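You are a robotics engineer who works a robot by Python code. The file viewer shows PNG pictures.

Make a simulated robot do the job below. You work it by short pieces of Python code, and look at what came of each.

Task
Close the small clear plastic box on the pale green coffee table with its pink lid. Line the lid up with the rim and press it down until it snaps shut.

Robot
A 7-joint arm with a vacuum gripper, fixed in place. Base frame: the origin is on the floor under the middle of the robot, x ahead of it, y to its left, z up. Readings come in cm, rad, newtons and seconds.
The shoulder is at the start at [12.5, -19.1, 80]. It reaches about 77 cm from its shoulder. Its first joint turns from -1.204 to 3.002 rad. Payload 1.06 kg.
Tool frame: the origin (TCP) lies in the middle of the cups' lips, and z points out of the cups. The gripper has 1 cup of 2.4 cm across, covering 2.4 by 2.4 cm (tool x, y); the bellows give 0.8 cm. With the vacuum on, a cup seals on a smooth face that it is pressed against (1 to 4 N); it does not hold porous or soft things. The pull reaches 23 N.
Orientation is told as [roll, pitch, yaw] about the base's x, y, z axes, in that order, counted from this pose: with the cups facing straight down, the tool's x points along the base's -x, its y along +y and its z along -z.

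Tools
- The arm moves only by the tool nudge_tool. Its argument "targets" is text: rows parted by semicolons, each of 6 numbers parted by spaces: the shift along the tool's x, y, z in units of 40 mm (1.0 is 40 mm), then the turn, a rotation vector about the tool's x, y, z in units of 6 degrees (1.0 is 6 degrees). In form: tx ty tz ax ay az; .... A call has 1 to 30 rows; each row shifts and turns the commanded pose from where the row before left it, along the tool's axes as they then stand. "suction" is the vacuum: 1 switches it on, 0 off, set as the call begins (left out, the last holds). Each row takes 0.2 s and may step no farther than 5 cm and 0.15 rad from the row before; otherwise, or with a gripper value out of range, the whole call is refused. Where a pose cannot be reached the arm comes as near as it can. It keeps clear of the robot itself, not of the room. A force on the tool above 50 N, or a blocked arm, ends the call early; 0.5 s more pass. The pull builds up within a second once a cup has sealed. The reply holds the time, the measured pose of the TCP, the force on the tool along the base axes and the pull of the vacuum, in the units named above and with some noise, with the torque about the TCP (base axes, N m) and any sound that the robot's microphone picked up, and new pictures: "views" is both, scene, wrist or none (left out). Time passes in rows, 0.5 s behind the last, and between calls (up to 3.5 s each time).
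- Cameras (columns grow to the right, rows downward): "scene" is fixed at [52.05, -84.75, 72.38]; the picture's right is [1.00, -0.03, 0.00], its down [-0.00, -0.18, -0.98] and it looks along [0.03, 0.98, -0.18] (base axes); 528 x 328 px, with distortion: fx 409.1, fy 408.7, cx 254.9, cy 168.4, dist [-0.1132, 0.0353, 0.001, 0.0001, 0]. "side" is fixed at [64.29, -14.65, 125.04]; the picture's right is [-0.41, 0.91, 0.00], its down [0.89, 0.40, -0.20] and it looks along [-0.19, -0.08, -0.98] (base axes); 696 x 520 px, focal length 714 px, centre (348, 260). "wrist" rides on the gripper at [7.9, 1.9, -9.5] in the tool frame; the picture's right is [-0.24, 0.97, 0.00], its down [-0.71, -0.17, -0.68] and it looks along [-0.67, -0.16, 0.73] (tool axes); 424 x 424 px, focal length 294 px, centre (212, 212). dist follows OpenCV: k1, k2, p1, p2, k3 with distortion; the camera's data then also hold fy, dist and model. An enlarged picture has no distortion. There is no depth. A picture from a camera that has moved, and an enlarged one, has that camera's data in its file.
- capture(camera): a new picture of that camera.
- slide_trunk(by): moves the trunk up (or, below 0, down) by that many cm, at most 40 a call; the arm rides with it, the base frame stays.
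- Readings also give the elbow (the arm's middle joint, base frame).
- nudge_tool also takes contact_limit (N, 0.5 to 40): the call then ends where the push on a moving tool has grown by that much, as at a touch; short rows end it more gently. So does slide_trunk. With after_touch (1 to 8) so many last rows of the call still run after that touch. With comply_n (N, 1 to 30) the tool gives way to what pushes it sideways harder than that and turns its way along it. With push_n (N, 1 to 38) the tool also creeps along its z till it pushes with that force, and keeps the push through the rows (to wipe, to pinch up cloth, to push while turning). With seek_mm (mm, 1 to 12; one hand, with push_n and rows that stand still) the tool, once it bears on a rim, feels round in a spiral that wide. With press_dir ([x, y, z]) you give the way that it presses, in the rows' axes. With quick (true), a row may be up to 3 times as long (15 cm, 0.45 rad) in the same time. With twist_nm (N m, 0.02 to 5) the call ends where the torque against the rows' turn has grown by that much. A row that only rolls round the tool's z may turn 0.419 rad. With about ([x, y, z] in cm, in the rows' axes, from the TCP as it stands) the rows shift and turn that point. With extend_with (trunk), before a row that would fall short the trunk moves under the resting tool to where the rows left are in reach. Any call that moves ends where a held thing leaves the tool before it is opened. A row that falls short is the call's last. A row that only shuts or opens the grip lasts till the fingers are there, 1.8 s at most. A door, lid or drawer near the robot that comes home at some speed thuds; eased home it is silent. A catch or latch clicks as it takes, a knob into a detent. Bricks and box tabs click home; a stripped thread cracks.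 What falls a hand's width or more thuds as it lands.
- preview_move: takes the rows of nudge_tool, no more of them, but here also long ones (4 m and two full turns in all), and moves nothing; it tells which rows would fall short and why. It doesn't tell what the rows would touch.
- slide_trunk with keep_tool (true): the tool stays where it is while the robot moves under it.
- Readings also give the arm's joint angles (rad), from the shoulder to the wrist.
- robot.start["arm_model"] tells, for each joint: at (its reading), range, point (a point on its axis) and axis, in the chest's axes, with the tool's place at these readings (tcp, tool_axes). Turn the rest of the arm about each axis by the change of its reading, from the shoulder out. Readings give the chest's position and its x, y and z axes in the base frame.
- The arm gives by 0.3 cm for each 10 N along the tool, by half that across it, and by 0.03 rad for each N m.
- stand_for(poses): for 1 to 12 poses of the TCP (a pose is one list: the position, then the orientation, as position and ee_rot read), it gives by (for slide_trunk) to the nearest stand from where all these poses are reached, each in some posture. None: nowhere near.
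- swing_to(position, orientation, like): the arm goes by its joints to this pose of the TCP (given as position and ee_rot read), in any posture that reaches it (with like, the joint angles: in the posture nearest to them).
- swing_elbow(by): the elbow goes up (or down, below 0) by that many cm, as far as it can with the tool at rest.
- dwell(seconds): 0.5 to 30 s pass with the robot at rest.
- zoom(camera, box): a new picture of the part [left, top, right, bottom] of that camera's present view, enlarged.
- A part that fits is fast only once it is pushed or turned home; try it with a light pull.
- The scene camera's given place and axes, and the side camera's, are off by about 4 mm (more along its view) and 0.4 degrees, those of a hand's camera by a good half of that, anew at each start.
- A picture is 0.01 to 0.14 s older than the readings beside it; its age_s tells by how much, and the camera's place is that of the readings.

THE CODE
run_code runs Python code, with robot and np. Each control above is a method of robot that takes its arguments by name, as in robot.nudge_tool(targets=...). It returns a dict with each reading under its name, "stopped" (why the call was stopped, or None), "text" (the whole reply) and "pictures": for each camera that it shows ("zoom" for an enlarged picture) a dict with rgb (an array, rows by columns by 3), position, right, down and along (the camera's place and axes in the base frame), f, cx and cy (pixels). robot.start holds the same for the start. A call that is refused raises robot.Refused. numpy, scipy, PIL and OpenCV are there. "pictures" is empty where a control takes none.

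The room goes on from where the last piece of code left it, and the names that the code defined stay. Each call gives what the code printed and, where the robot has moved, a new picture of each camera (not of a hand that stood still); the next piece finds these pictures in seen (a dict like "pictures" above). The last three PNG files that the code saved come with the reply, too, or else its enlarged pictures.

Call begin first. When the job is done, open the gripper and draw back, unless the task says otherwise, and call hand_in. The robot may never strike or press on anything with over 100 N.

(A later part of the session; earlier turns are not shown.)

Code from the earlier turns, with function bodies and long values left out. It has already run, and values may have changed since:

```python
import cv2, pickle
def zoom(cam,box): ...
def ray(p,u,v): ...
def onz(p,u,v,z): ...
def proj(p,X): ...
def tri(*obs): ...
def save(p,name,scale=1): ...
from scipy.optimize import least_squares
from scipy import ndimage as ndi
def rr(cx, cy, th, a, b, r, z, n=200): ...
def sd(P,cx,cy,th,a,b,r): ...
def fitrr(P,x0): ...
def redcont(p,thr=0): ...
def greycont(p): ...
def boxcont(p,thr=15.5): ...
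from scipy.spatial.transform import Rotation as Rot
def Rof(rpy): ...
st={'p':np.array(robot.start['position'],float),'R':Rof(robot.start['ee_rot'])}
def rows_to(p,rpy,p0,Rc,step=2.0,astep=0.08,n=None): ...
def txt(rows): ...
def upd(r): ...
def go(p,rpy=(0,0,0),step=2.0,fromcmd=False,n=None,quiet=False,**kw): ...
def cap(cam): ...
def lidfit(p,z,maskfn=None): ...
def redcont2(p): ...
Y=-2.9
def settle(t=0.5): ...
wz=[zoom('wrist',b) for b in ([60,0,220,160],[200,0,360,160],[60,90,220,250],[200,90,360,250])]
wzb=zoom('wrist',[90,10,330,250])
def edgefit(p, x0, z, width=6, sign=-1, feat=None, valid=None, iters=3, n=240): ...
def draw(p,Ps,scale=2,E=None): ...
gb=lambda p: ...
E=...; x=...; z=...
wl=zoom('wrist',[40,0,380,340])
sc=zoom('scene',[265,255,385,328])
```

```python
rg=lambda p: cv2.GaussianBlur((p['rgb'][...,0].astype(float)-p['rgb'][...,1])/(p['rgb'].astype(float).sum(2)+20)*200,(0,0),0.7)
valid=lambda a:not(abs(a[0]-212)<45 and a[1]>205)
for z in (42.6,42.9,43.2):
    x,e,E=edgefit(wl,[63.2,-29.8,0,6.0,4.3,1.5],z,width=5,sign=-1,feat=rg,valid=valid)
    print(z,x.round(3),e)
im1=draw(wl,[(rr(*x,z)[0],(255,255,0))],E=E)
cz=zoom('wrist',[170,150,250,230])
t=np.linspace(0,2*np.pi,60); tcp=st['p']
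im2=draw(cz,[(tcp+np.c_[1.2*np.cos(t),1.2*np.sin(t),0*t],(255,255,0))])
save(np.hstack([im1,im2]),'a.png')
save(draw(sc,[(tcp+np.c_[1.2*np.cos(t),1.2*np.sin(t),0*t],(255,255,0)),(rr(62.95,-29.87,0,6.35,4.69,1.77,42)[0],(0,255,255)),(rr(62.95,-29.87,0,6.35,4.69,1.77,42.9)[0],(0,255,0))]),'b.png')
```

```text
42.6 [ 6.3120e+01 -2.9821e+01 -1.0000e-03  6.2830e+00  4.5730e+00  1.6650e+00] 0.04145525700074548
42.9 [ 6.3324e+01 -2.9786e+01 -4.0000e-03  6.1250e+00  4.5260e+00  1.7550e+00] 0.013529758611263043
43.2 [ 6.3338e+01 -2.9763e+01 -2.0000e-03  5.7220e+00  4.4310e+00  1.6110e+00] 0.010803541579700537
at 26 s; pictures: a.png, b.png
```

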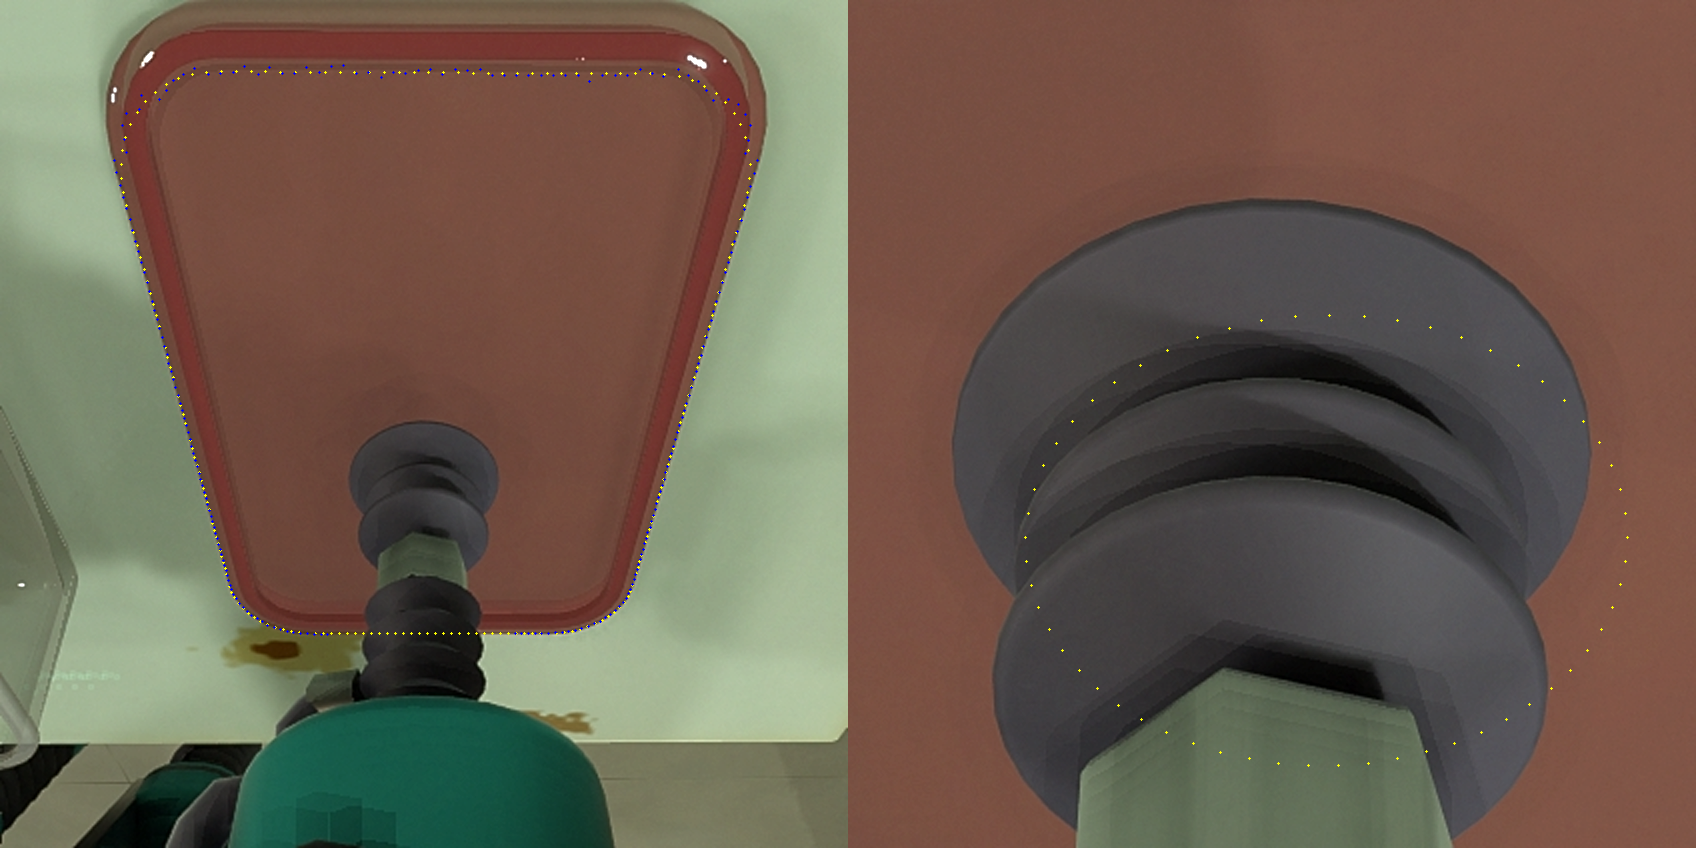

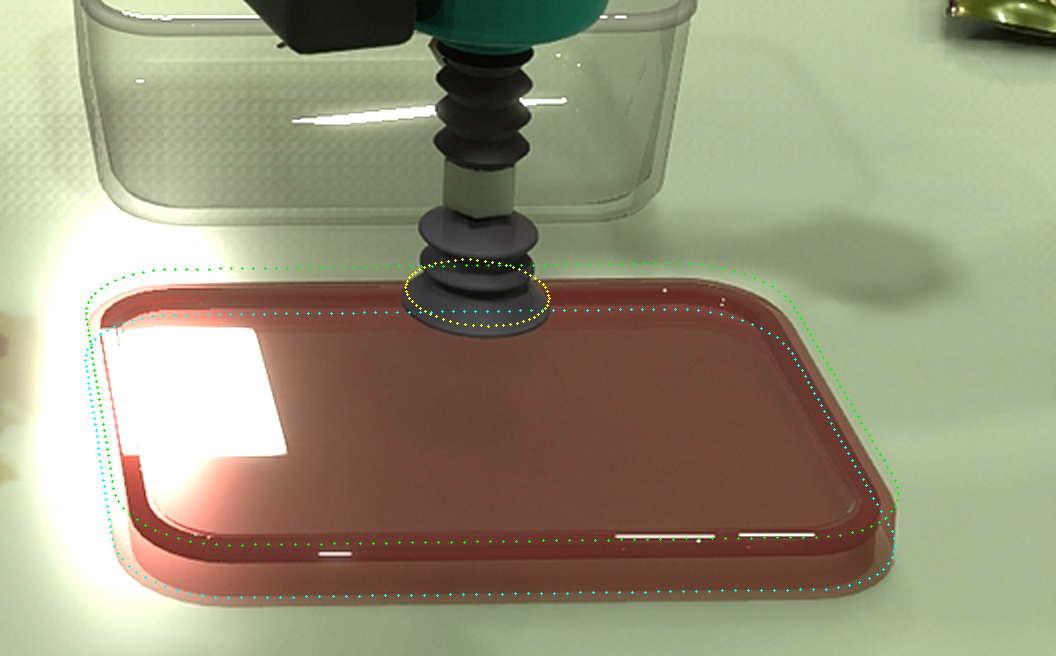

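```python
def rel(d,drot=(0,0,0),n=1,extra0=0,quiet=False,**kw):
    # base-frame shift d (cm) and base-frame rotation vector drot, relative to the commanded pose
    Rc=st['R']; d=np.array(d,float); rv=Rc.T@np.array(drot,float)
    rows=[np.r_[Rc.T@d/n/4, rv/n/np.radians(6)] for i in range(n)]+[np.zeros(6)]*extra0
    r=robot.nudge_tool(targets=txt(rows),**kw); upd(r)
    if not quiet: print(r['text'].replace('\n',' | '))
    return r
rel([-0.08,-0.16,-1.0],[-0.003,0.005,0],n=3,extra0=2)
r=rel([0,0,-1.8],n=12,contact_limit=2.5)
settle(1.0)
sc=zoom('scene',[265,255,385,328])
```

```text
t: 27.6 | position: [62.77, -29.93, 43.55] | ee_rot: [0.004, -0.007, -2.9] | force: [0.9, 0.6, -0.9] | mean force: [-0.51, 0.04, 0.1] | wrist_torque: [0.02, 0.03, -0.03] | pull: 0.1 | joint angles: [2.002, 0.789, -1.157, 1.051, -1.876, 1.541, -0.033] | elbow: [36.36, -38.82, 63.92] | joints allow a turn about the tool's z of: [3.142, -2.967] | trunk travel left (down, up): [-1.1, 48.1] | chest position: [13.34, -0.01, 73.14] | chest axes: [[0.6733, 0.0, -0.7394], [0.0, 1.0, 0.0], [0.7394, 0.0, 0.6733]]
t: 29.9 | position: [62.83, -29.83, 42.65] | ee_rot: [0.004, -0.003, -2.901] | force: [-0.4, 0.0, 2.3] | wrist_torque: [0.01, -0.05, 0.0] | pull: 0.1 | joint angles: [1.984, 0.784, -1.159, 1.042, -1.88, 1.52, -0.035] | elbow: [36.35, -38.7, 63.11] | joints allow a turn about the tool's z of: [3.142, -2.967] | trunk travel left (down, up): [-1.1, 48.1] | chest position: [13.33, 0.0, 73.14] | chest axes: [[0.6734, -0.0001, -0.7393], [0.0, 1.0, -0.0001], [0.7393, 0.0001, 0.6734]] | stopped in row 9: the force on the tool changed by as much as was asked; the commanded pose now lies on the row's line, as far along as the tool got
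  settle [62.83, -29.83, 42.65] [0.004, -0.003, -2.901] F [0.1, 0.3, 2.3] T [-0.01, 0.01, -0.02] pull 0.0
at 31 s; pictures: scene, wrist, side, 065_zoom.png
```

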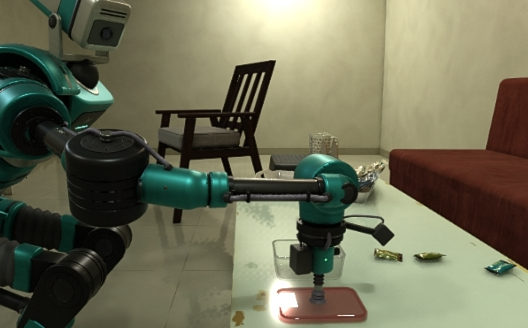

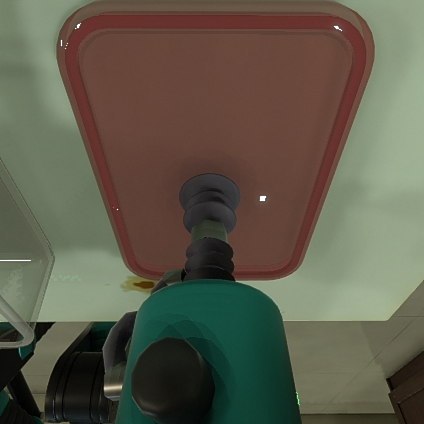

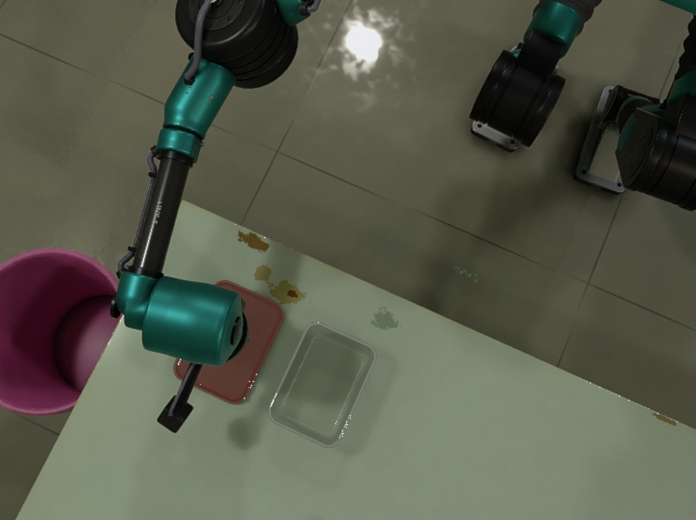

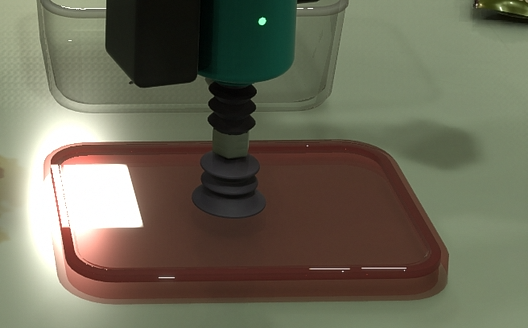

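```python
rel([0,0,0.9],n=3,quiet=True)
rel([0.22,-0.22,0],n=2,extra0=2,quiet=True); print(st['p'])
r=rel([0,0,-1.5],n=10,contact_limit=2.5)
settle(0.5)
sc=zoom('scene',[265,255,385,328])
```

```text
[ 63.02 -30.04  43.41]
t: 34.9 | position: [62.94, -30.13, 42.64] | ee_rot: [0.006, -0.006, -2.9] | force: [-0.6, -0.5, 2.7] | wrist_torque: [-0.01, 0.0, -0.04] | pull: 0.2 | joint angles: [1.988, 0.78, -1.157, 1.021, -1.88, 1.52, -0.051] | elbow: [36.34, -38.54, 63.38] | joints allow a turn about the tool's z of: [3.142, -2.967] | trunk travel left (down, up): [-1.1, 48.1] | chest position: [13.33, -0.01, 73.14] | chest axes: [[0.6734, 0.0, -0.7393], [0.0, 1.0, -0.0001], [0.7393, 0.0, 0.6734]] | stopped in row 9: the force on the tool changed by as much as was asked; the commanded pose now lies on the row's line, as far along as the tool got
  settle [62.94, -30.13, 42.64] [0.006, -0.006, -2.9] F [-0.2, -0.7, 2.1] T [0.03, -0.01, 0.0] pull 0.0
at 35 s; pictures: scene, wrist, side, 071_zoom.png
```

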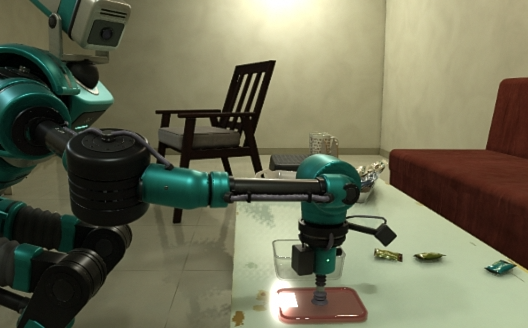

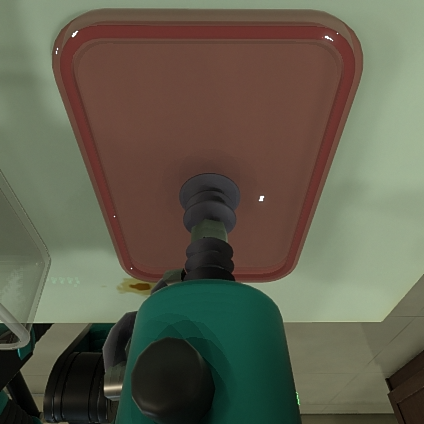

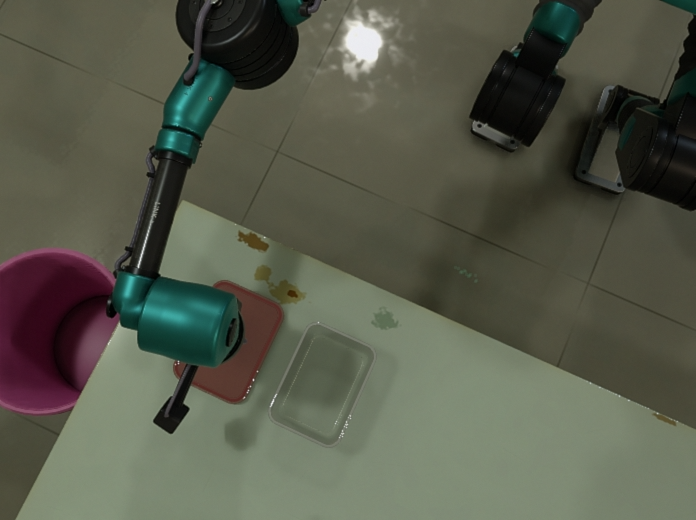

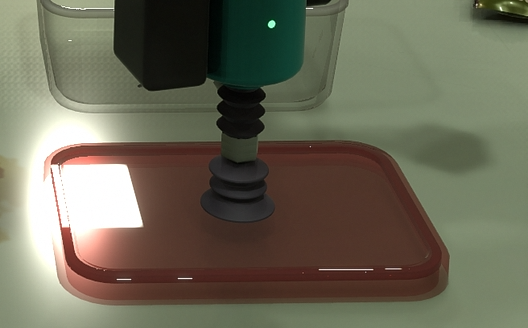

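```python
r=rel([0,0,0],n=6,suction=1)
w_pick=zoom('wrist',[40,0,380,340]); p_pick=st['p'].copy(); R_pick=st['R'].copy()
if r['pull']>10:
    rel([0,0,1.5],n=5,quiet=True); r=rel([0,0,6.0],n=6,extra0=3)
w_held=zoom('wrist',[40,0,380,340]); sc=zoom('scene',[255,215,385,328])
```

```text
t: 36.9 | position: [63.07, -30.03, 42.46] | ee_rot: [0.001, -0.015, -2.901] | force: [0.8, -0.2, 1.4] | mean force: [0.26, -0.37, 1.96] | wrist_torque: [0.03, 0.0, 0.02] | pull: 23.1 | joint angles: [1.99, 0.773, -1.159, 1.012, -1.88, 1.525, -0.054] | elbow: [36.66, -38.11, 63.38] | joints allow a turn about the tool's z of: [3.142, -2.967] | trunk travel left (down, up): [-1.1, 48.1] | chest position: [13.33, -0.01, 73.14] | chest axes: [[0.6734, 0.0, -0.7393], [0.0, 1.0, 0.0], [0.7393, 0.0, 0.6734]]
t: 40.1 | position: [62.98, -30.2, 49.95] | ee_rot: [0.003, -0.015, -2.901] | force: [0.4, -0.6, -0.4] | mean force: [-0.3, -0.14, 0.31] | wrist_torque: [0.01, -0.02, 0.0] | pull: 23.6 | joint angles: [2.11, 0.81, -1.133, 1.084, -1.855, 1.682, -0.024] | elbow: [36.58, -39.1, 66.11] | joints allow a turn about the tool's z of: [2.967, -2.967] | trunk travel left (down, up): [-0.5, 48.7] | chest position: [13.34, -0.01, 73.14] | chest axes: [[0.6733, 0.0, -0.7394], [0.0, 1.0, 0.0], [0.7394, 0.0, 0.6733]]
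at 40 s; pictures: scene, wrist, side, 074_zoom.png, 077_zoom.png, 078_zoom.png
```

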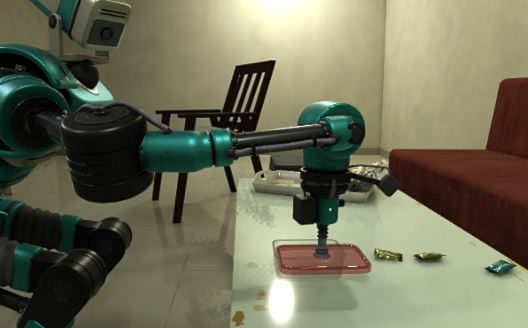

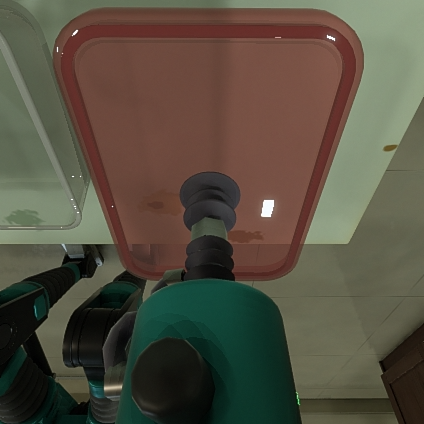

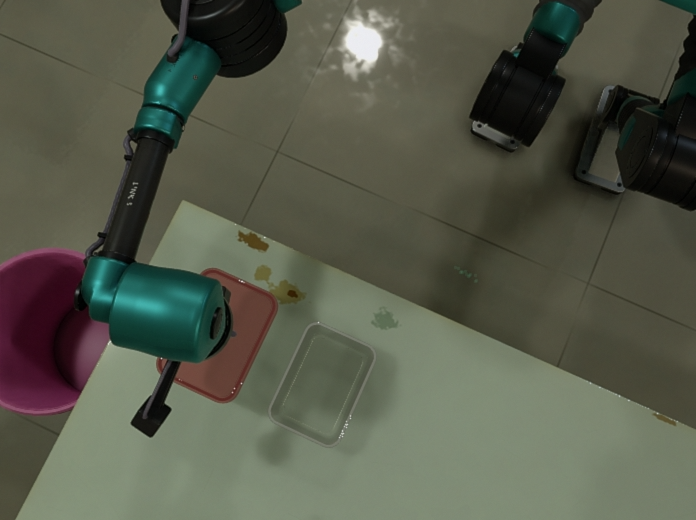

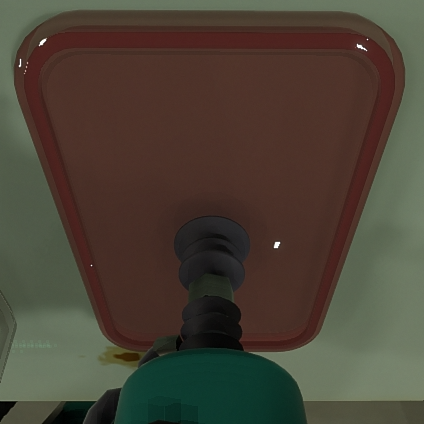

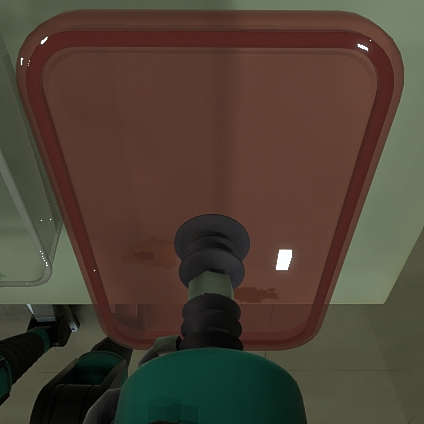

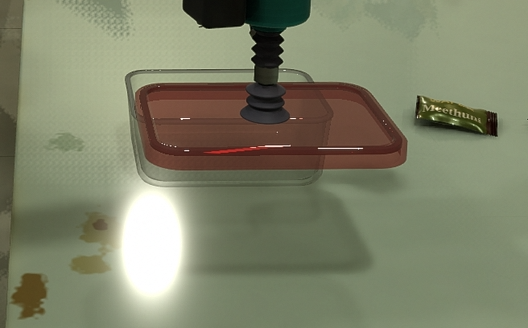

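```python
rel([0.05,12.05,0],[-0.002,0.010,0],n=10,extra0=2)
rel([0,0,-1.6],n=5,extra0=3,contact_limit=4)
settle(0.5)
def looks():
    global wz_,sc_,sd_
    wz_=zoom('wrist',[40,0,380,340]); sc_=zoom('scene',[262,222,358,282]); sd_=zoom('side',[255,315,390,450])
    save(draw(wz_,[]),'a.png'); save(sc_,'b.png',2); save(draw(sd_,[],1),'c.png')
looks()
```

```text
t: 42.6 | position: [62.78, -18.14, 49.94] | ee_rot: [-0.001, -0.024, -2.902] | force: [-0.1, 0.0, -0.6] | mean force: [-0.26, -0.2, -0.18] | wrist_torque: [-0.01, 0.01, -0.01] | pull: 22.9 | joint angles: [2.121, 0.599, -1.157, 1.164, -1.88, 1.724, 0.255] | elbow: [40.18, -34.17, 65.47] | joints allow a turn about the tool's z of: [2.793, -3.142] | trunk travel left (down, up): [-0.5, 48.7] | chest position: [13.34, -0.01, 73.14] | chest axes: [[0.6733, 0.0, -0.7394], [0.0, 1.0, 0.0], [0.7394, 0.0, 0.6733]]
t: 44.4 | position: [62.99, -18.07, 48.37] | ee_rot: [-0.001, -0.024, -2.902] | force: [-0.1, 0.2, -0.6] | mean force: [-0.09, 0.08, -0.24] | wrist_torque: [0.04, -0.02, -0.03] | pull: 22.9 | joint angles: [2.096, 0.59, -1.164, 1.145, -1.892, 1.693, 0.244] | elbow: [40.27, -33.5, 64.63] | joints allow a turn about the tool's z of: [2.793, -3.142] | trunk travel left (down, up): [-1.1, 48.1] | chest position: [13.34, -0.01, 73.14] | chest axes: [[0.6733, 0.0, -0.7394], [0.0, 1.0, 0.0], [0.7394, 0.0, 0.6733]]
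  settle [63.0, -18.08, 48.39] [-0.001, -0.024, -2.902] F [1.1, 0.1, 0.0] T [-0.02, 0.0, 0.04] pull 22.7
at 45 s; pictures: scene, wrist, side, a.png, b.png, c.png
```

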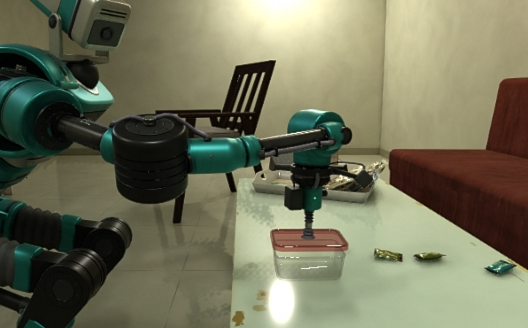

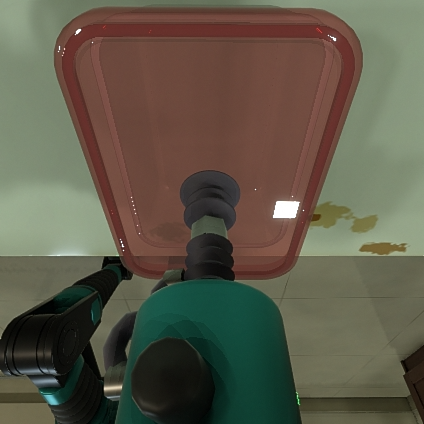

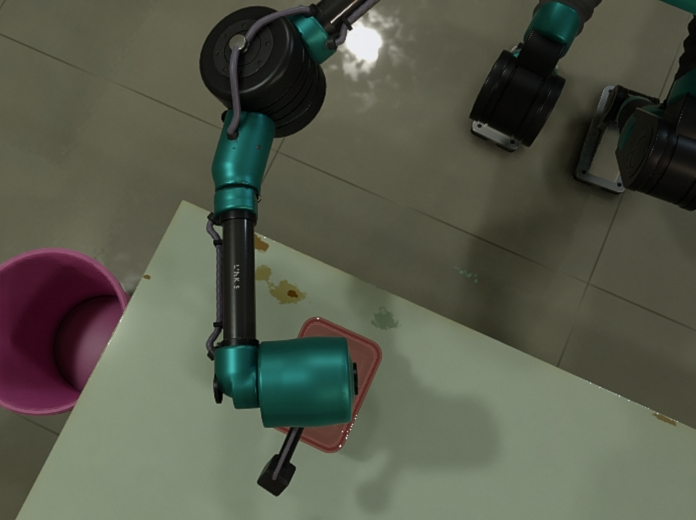

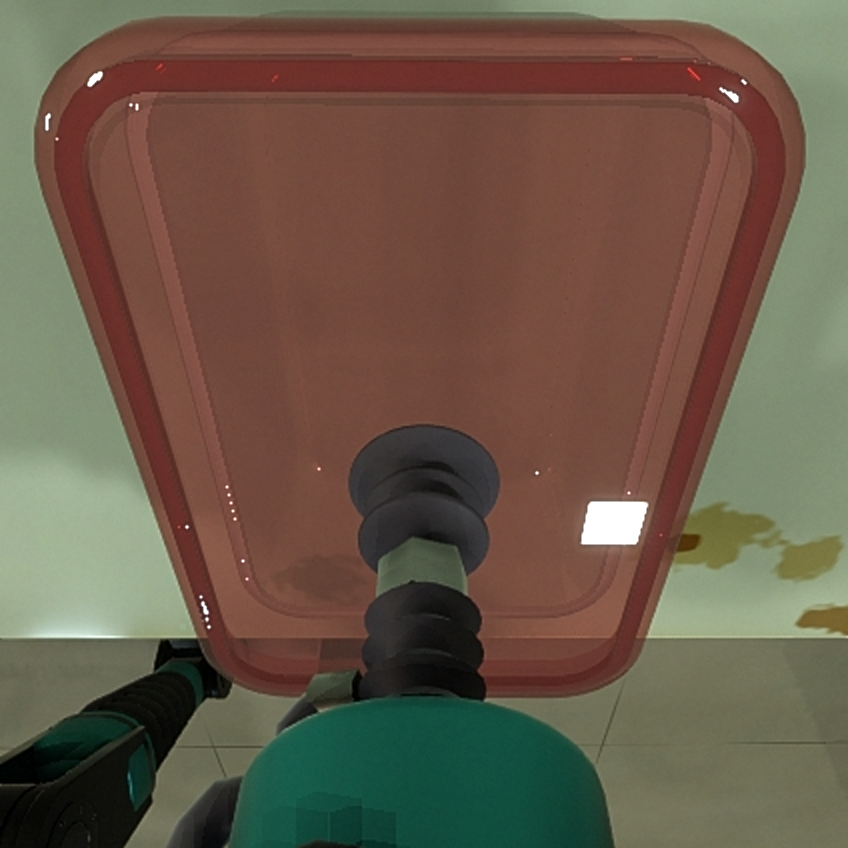

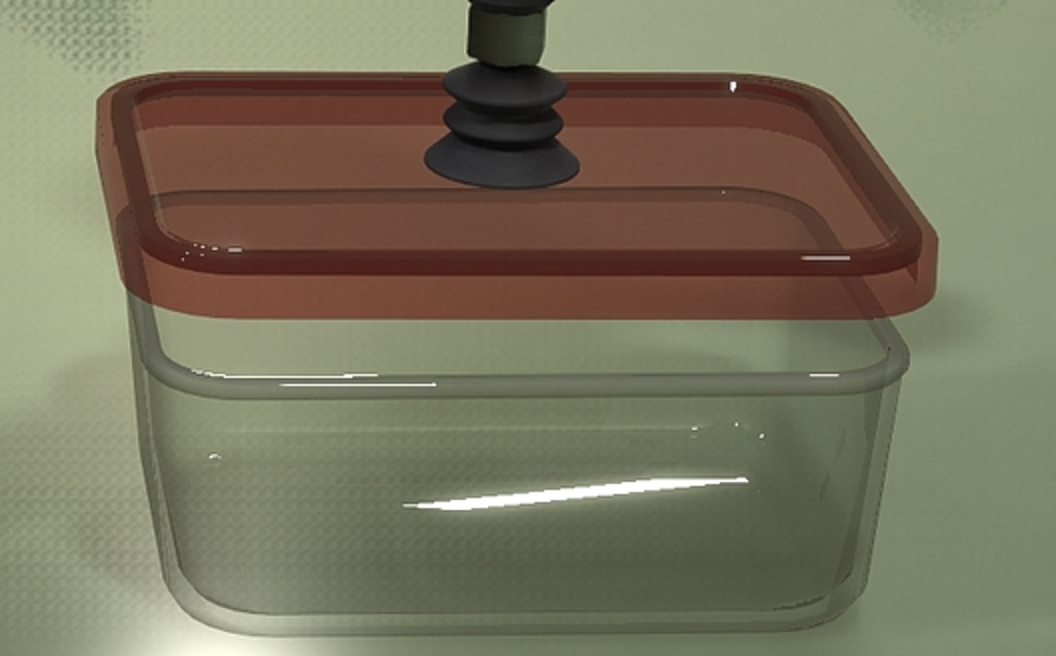

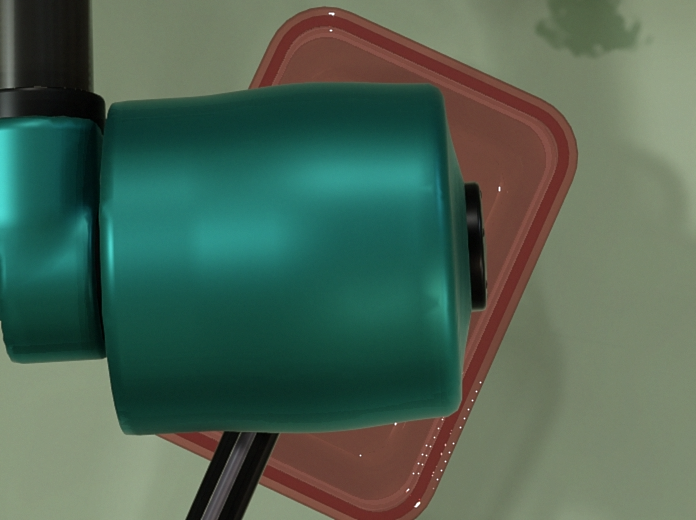

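```python
def rotto(rpy): return Rot.from_matrix(Rof(rpy)@st['R'].T).as_rotvec()
print(rotto([0,-0.003,-2.9]))
rel([0,0,-0.3],rotto([0,-0.003,-2.9]),n=3,extra0=3,contact_limit=4)
settle(0.5); looks()
```

```text
[ 0.00403272 -0.0206334   0.00201343]
t: 46.3 | position: [62.99, -18.04, 48.25] | ee_rot: [0.005, -0.005, -2.899] | force: [-0.4, -0.9, 0.4] | mean force: [0.25, -0.08, -0.04] | wrist_torque: [0.0, 0.01, -0.02] | pull: 23.1 | joint angles: [2.089, 0.599, -1.164, 1.164, -1.901, 1.676, 0.255] | elbow: [40.3, -33.96, 64.77] | joints allow a turn about the tool's z of: [2.793, -3.142] | trunk travel left (down, up): [-1.1, 48.1] | chest position: [13.34, -0.01, 73.14] | chest axes: [[0.6733, 0.0, -0.7394], [0.0, 1.0, 0.0], [0.7394, 0.0, 0.6733]]
  settle [62.99, -18.04, 48.25] [0.005, -0.005, -2.899] F [1.5, -0.6, -0.2] T [0.04, 0.0, -0.02] pull 23.0
at 47 s; pictures: scene, wrist, side, a.png, b.png, c.png
```

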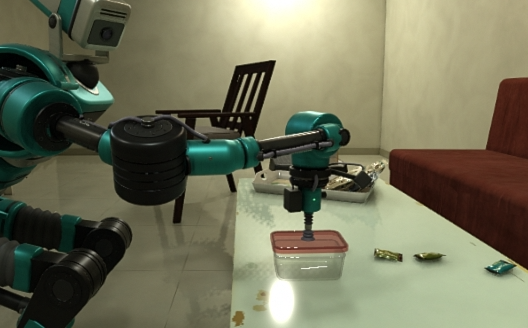

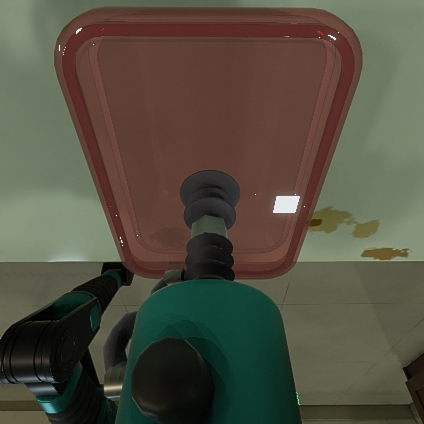

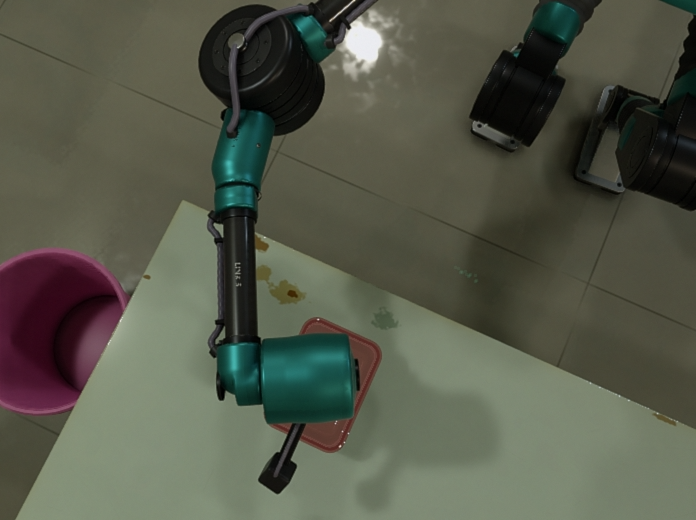

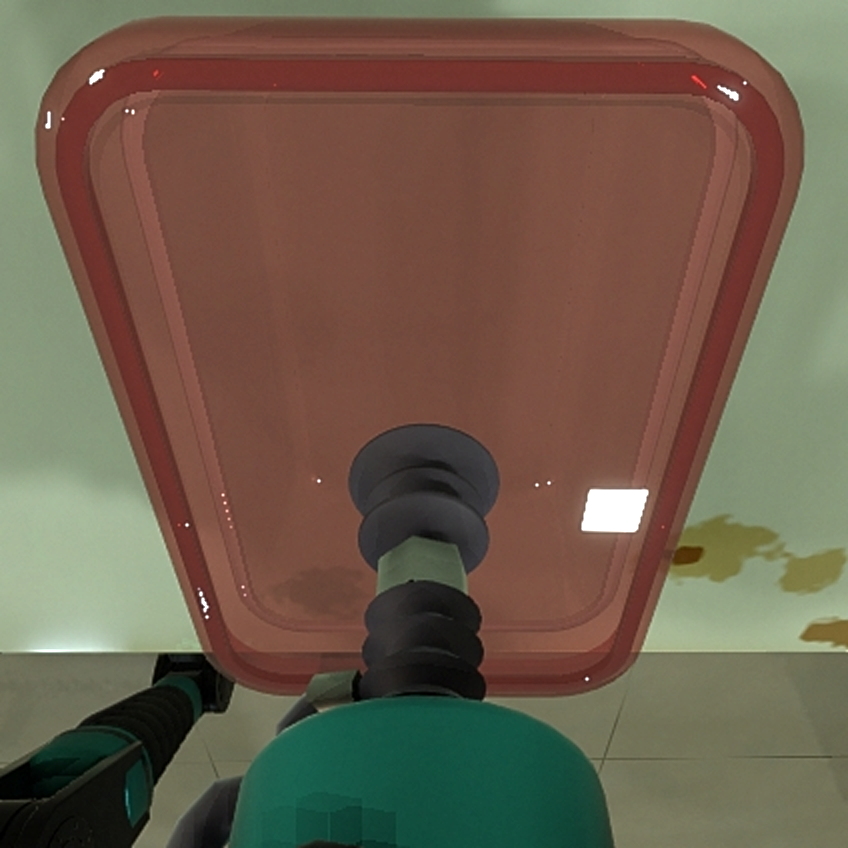

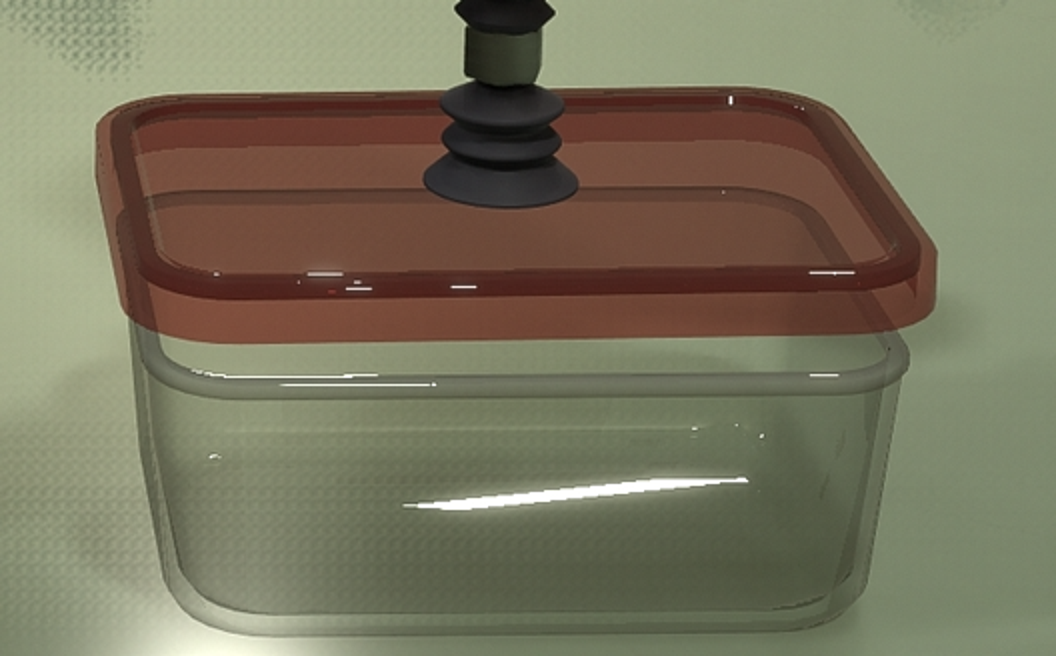

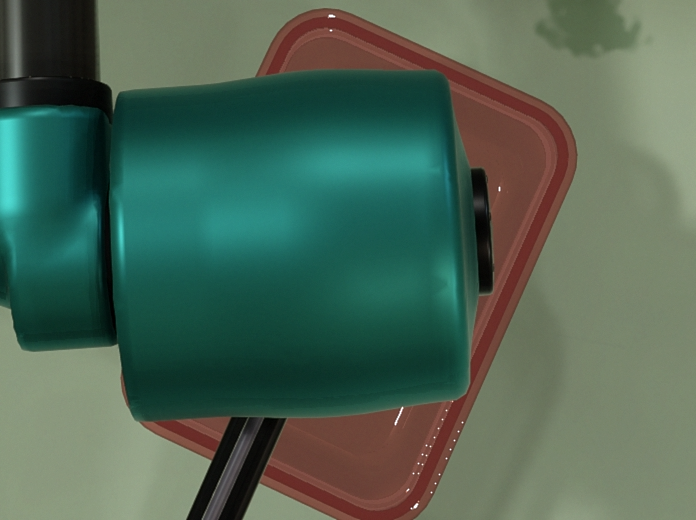

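```python
def sidelid(p,z):
    im=p['rgb'].astype(float); m=(im[...,0]-im[...,1])>0
    m=ndi.binary_opening(m,iterations=2); m=ndi.binary_closing(m,iterations=3)
    tab=(im[...,1]>im[...,0]+4)&(im[...,1]>im[...,2]+8)&(im[...,1]<im[...,0]+25)&(im[...,1]>55)
    tab=ndi.binary_dilation(ndi.binary_opening(tab,iterations=2),iterations=3)
    e=m&~ndi.binary_erosion(m)&tab; e[:5]=0;e[-5:]=0
    v,u=np.nonzero(e); P=np.array([onz(p,a+.5,b+.5,z) for a,b in zip(u,v)])
    x,s=fitrr(P,[63,-18,0,6.34,4.69,1.77])
    x2=least_squares(lambda q:sd(P,*q,6.344,4.687,1.775),[63,-18,0],loss='soft_l1',f_scale=0.02).x
    return x.round(3),s,x2.round(3)
sd2=zoom('side',[245,305,400,465])
for z in (47.6,47.9,48.2): print(z,sidelid(sd2,z))
# scene: extreme u of the lid and rim
def ext(p,cx,cy,a,b,r,zs):
    uv=np.vstack([proj(p,rr(cx,cy,0,a,b,r,z,800)[0]) for z in zs]); return (2*uv[:,0].min()).round(1),(2*uv[:,0].max()).round(1),(2*uv[:,1].min()).round(1),(2*uv[:,1].max()).round(1)
print('rim',ext(sc_,62.9,-18.1,5.965,4.264,1.48,[46.3,46.45]))
print('lid',ext(sc_,62.9,-18.1,6.344,4.687,1.775,[47.2,48.05]))
```

```text
47.6 (array([ 6.3053e+01, -1.8124e+01, -2.0000e-03,  6.3640e+00,  4.6710e+00,
        1.7470e+00]), np.float64(1.9376958549017704), array([ 6.3052e+01, -1.8137e+01, -3.0000e-03]))
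47.9 (array([ 6.3058e+01, -1.8111e+01, -2.0000e-03,  6.3390e+00,  4.6530e+00,
        1.7410e+00]), np.float64(1.9301722749959116), array([ 6.3060e+01, -1.8142e+01, -3.0000e-03]))
48.2 (array([ 6.3063e+01, -1.8098e+01, -2.0000e-03,  6.3150e+00,  4.6350e+00,
        1.7340e+00]), np.float64(1.9226487463734387), array([ 6.3074e+01, -1.8149e+01, -3.0000e-03]))
rim (np.float64(118.2), np.float64(910.2), np.float64(187.5), np.float64(396.9))
lid (np.float64(95.5), np.float64(941.4), np.float64(90.1), np.float64(351.5))
at 47 s; pictures: 093_zoom.png
```

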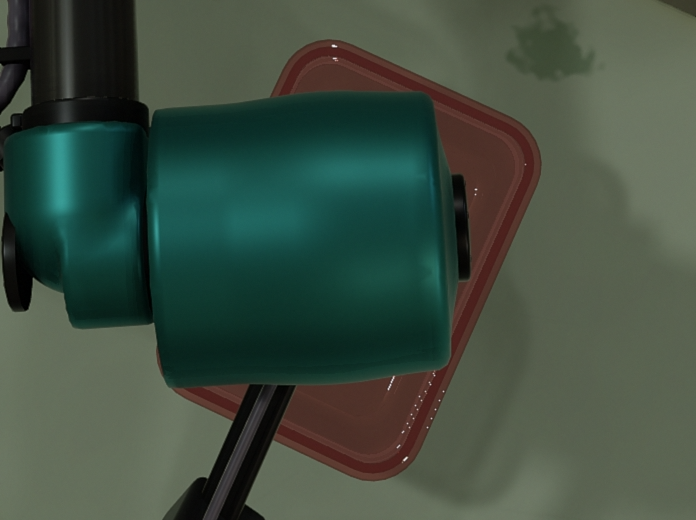

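```python
rel([0,-0.12,-0.55],n=4,extra0=3,contact_limit=3)
settle(0.5); looks(); print(sidelid(zoom('side',[245,305,400,465]),st['p'][2]-0.4))
```

```text
t: 48.4 | position: [63.08, -18.16, 47.65] | ee_rot: [0.005, -0.005, -2.899] | force: [-0.4, -1.2, -0.4] | mean force: [-0.12, 0.32, -0.28] | wrist_torque: [0.01, -0.01, 0.01] | pull: 23.2 | joint angles: [2.08, 0.599, -1.166, 1.157, -1.904, 1.663, 0.248] | elbow: [39.91, -34.26, 64.24] | joints allow a turn about the tool's z of: [2.793, -3.142] | trunk travel left (down, up): [-1.1, 48.1] | chest position: [13.34, -0.01, 73.14] | chest axes: [[0.6733, 0.0, -0.7394], [0.0, 1.0, 0.0], [0.7394, 0.0, 0.6733]]
  settle [63.08, -18.17, 47.65] [0.005, -0.005, -2.899] F [0.0, -0.3, -1.1] T [0.01, -0.04, -0.05] pull 22.9
(array([ 6.3116e+01, -1.8235e+01, -2.0000e-03,  6.3450e+00,  4.6550e+00,
        1.7430e+00]), np.float64(1.8482751694487087), array([ 6.3117e+01, -1.8263e+01, -3.0000e-03]))
at 49 s; pictures: scene, wrist, side, a.png, b.png, c.png
```

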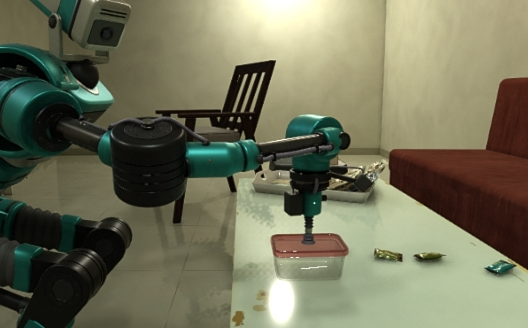

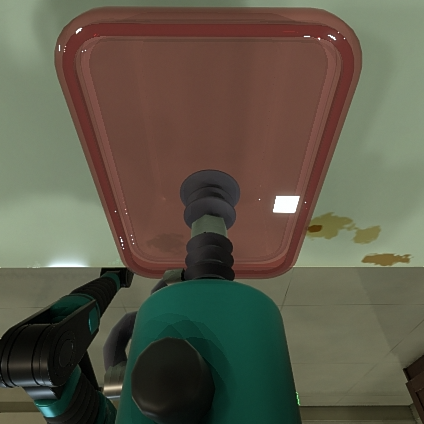

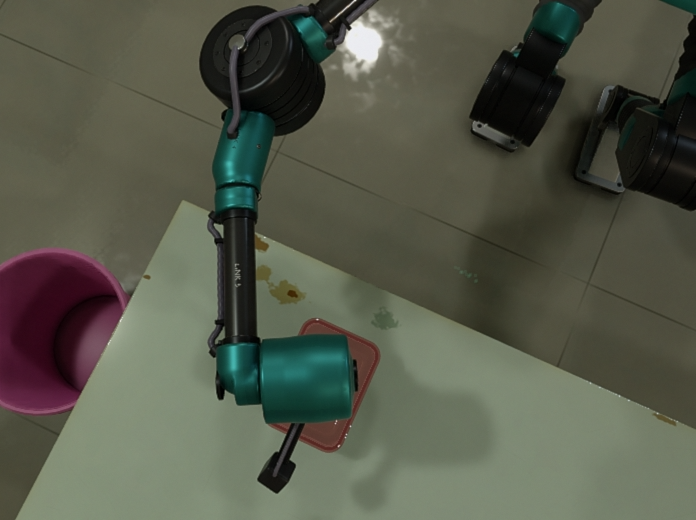

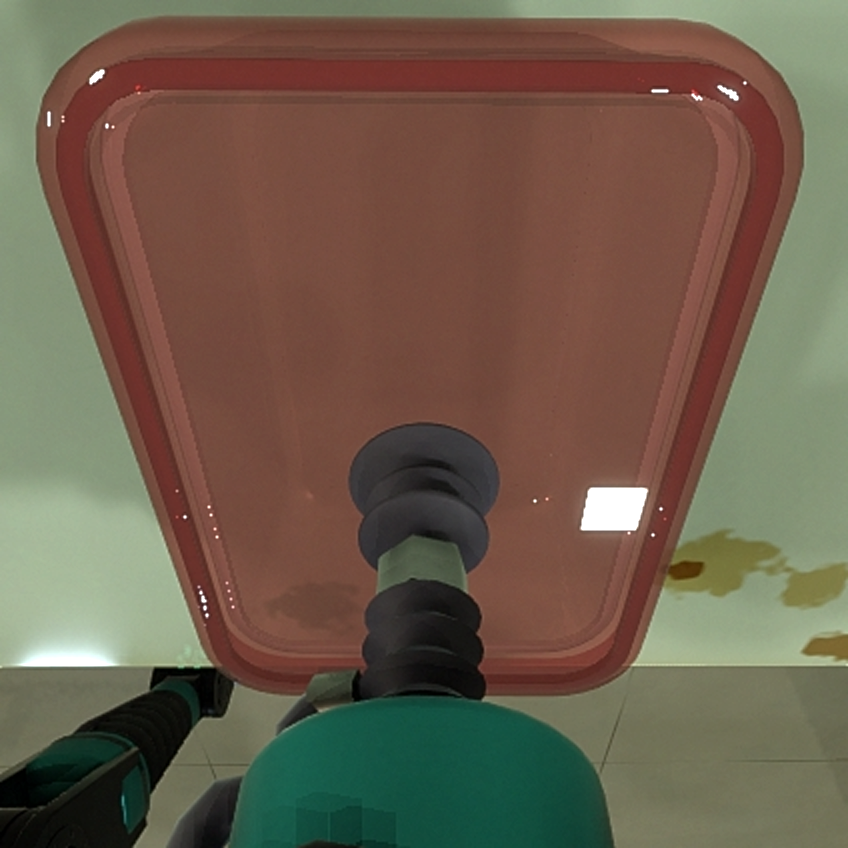

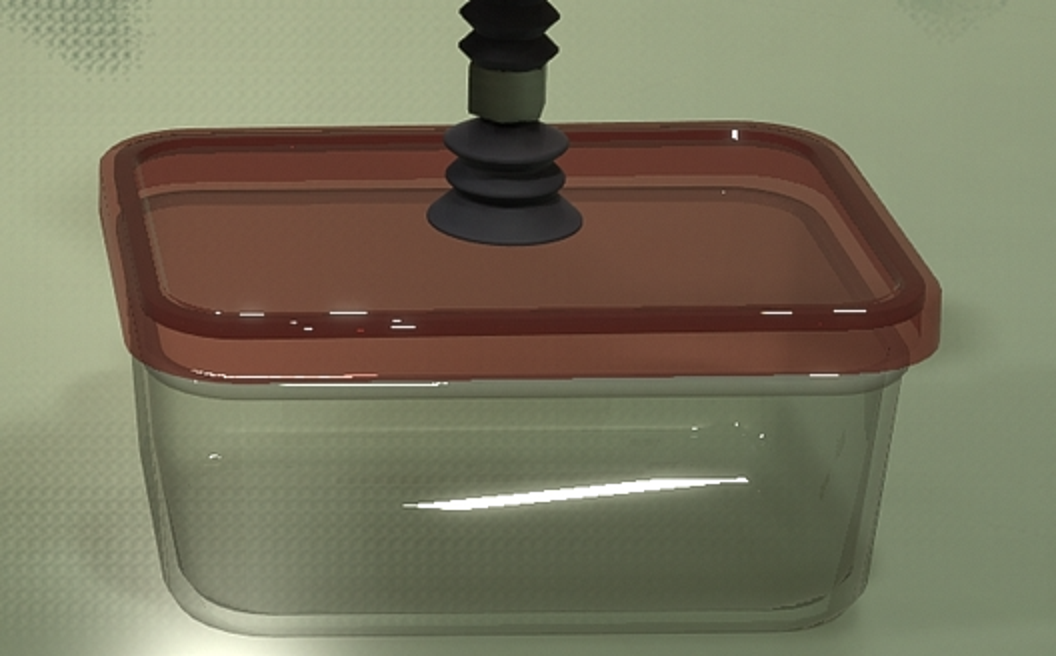

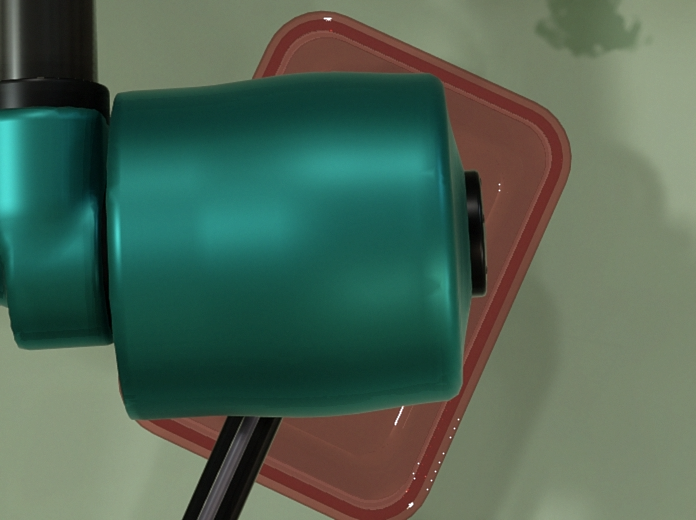

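```python
rel([-0.05,0,-0.2],n=2,contact_limit=4,quiet=True); print(st['p'],st['r']['force'])
rel([0,0,-1.2],n=12,contact_limit=4)
settle(0.5); looks(); print(sidelid(zoom('side',[245,305,400,465]),st['p'][2]-0.4))
```

```text
[ 62.99 -18.2   47.39] [-0.7, -0.1, 0.9]
t: 52.0 | position: [62.97, -18.17, 46.92] | ee_rot: [0.004, 0.0, -2.9] | force: [0.6, 1.0, 0.6] | wrist_torque: [0.02, 0.06, -0.01] | pull: 22.9 | joint angles: [2.065, 0.604, -1.168, 1.164, -1.911, 1.646, 0.251] | elbow: [39.89, -34.25, 64.3] | joints allow a turn about the tool's z of: [2.793, -3.142] | trunk travel left (down, up): [-1.1, 48.1] | chest position: [13.34, -0.01, 73.14] | chest axes: [[0.6733, 0.0, -0.7394], [0.0, 1.0, 0.0], [0.7394, 0.0, 0.6733]] | heard: snap | stopped in row 9: the force on the tool changed by as much as was asked; the commanded pose now lies on the row's line, as far along as the tool got
  settle [63.05, -18.23, 46.89] [0.006, 0.0, -2.898] F [-0.2, -0.3, 0.4] T [0.05, 0.03, 0.02] pull 22.9
(array([ 6.3079e+01, -1.8241e+01, -1.0000e-03,  6.3480e+00,  4.6520e+00,
        1.7420e+00]), np.float64(1.741919649673883), array([ 6.3080e+01, -1.8271e+01, -2.0000e-03]))
at 52 s; pictures: scene, wrist, side, a.png, b.png, c.png
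```

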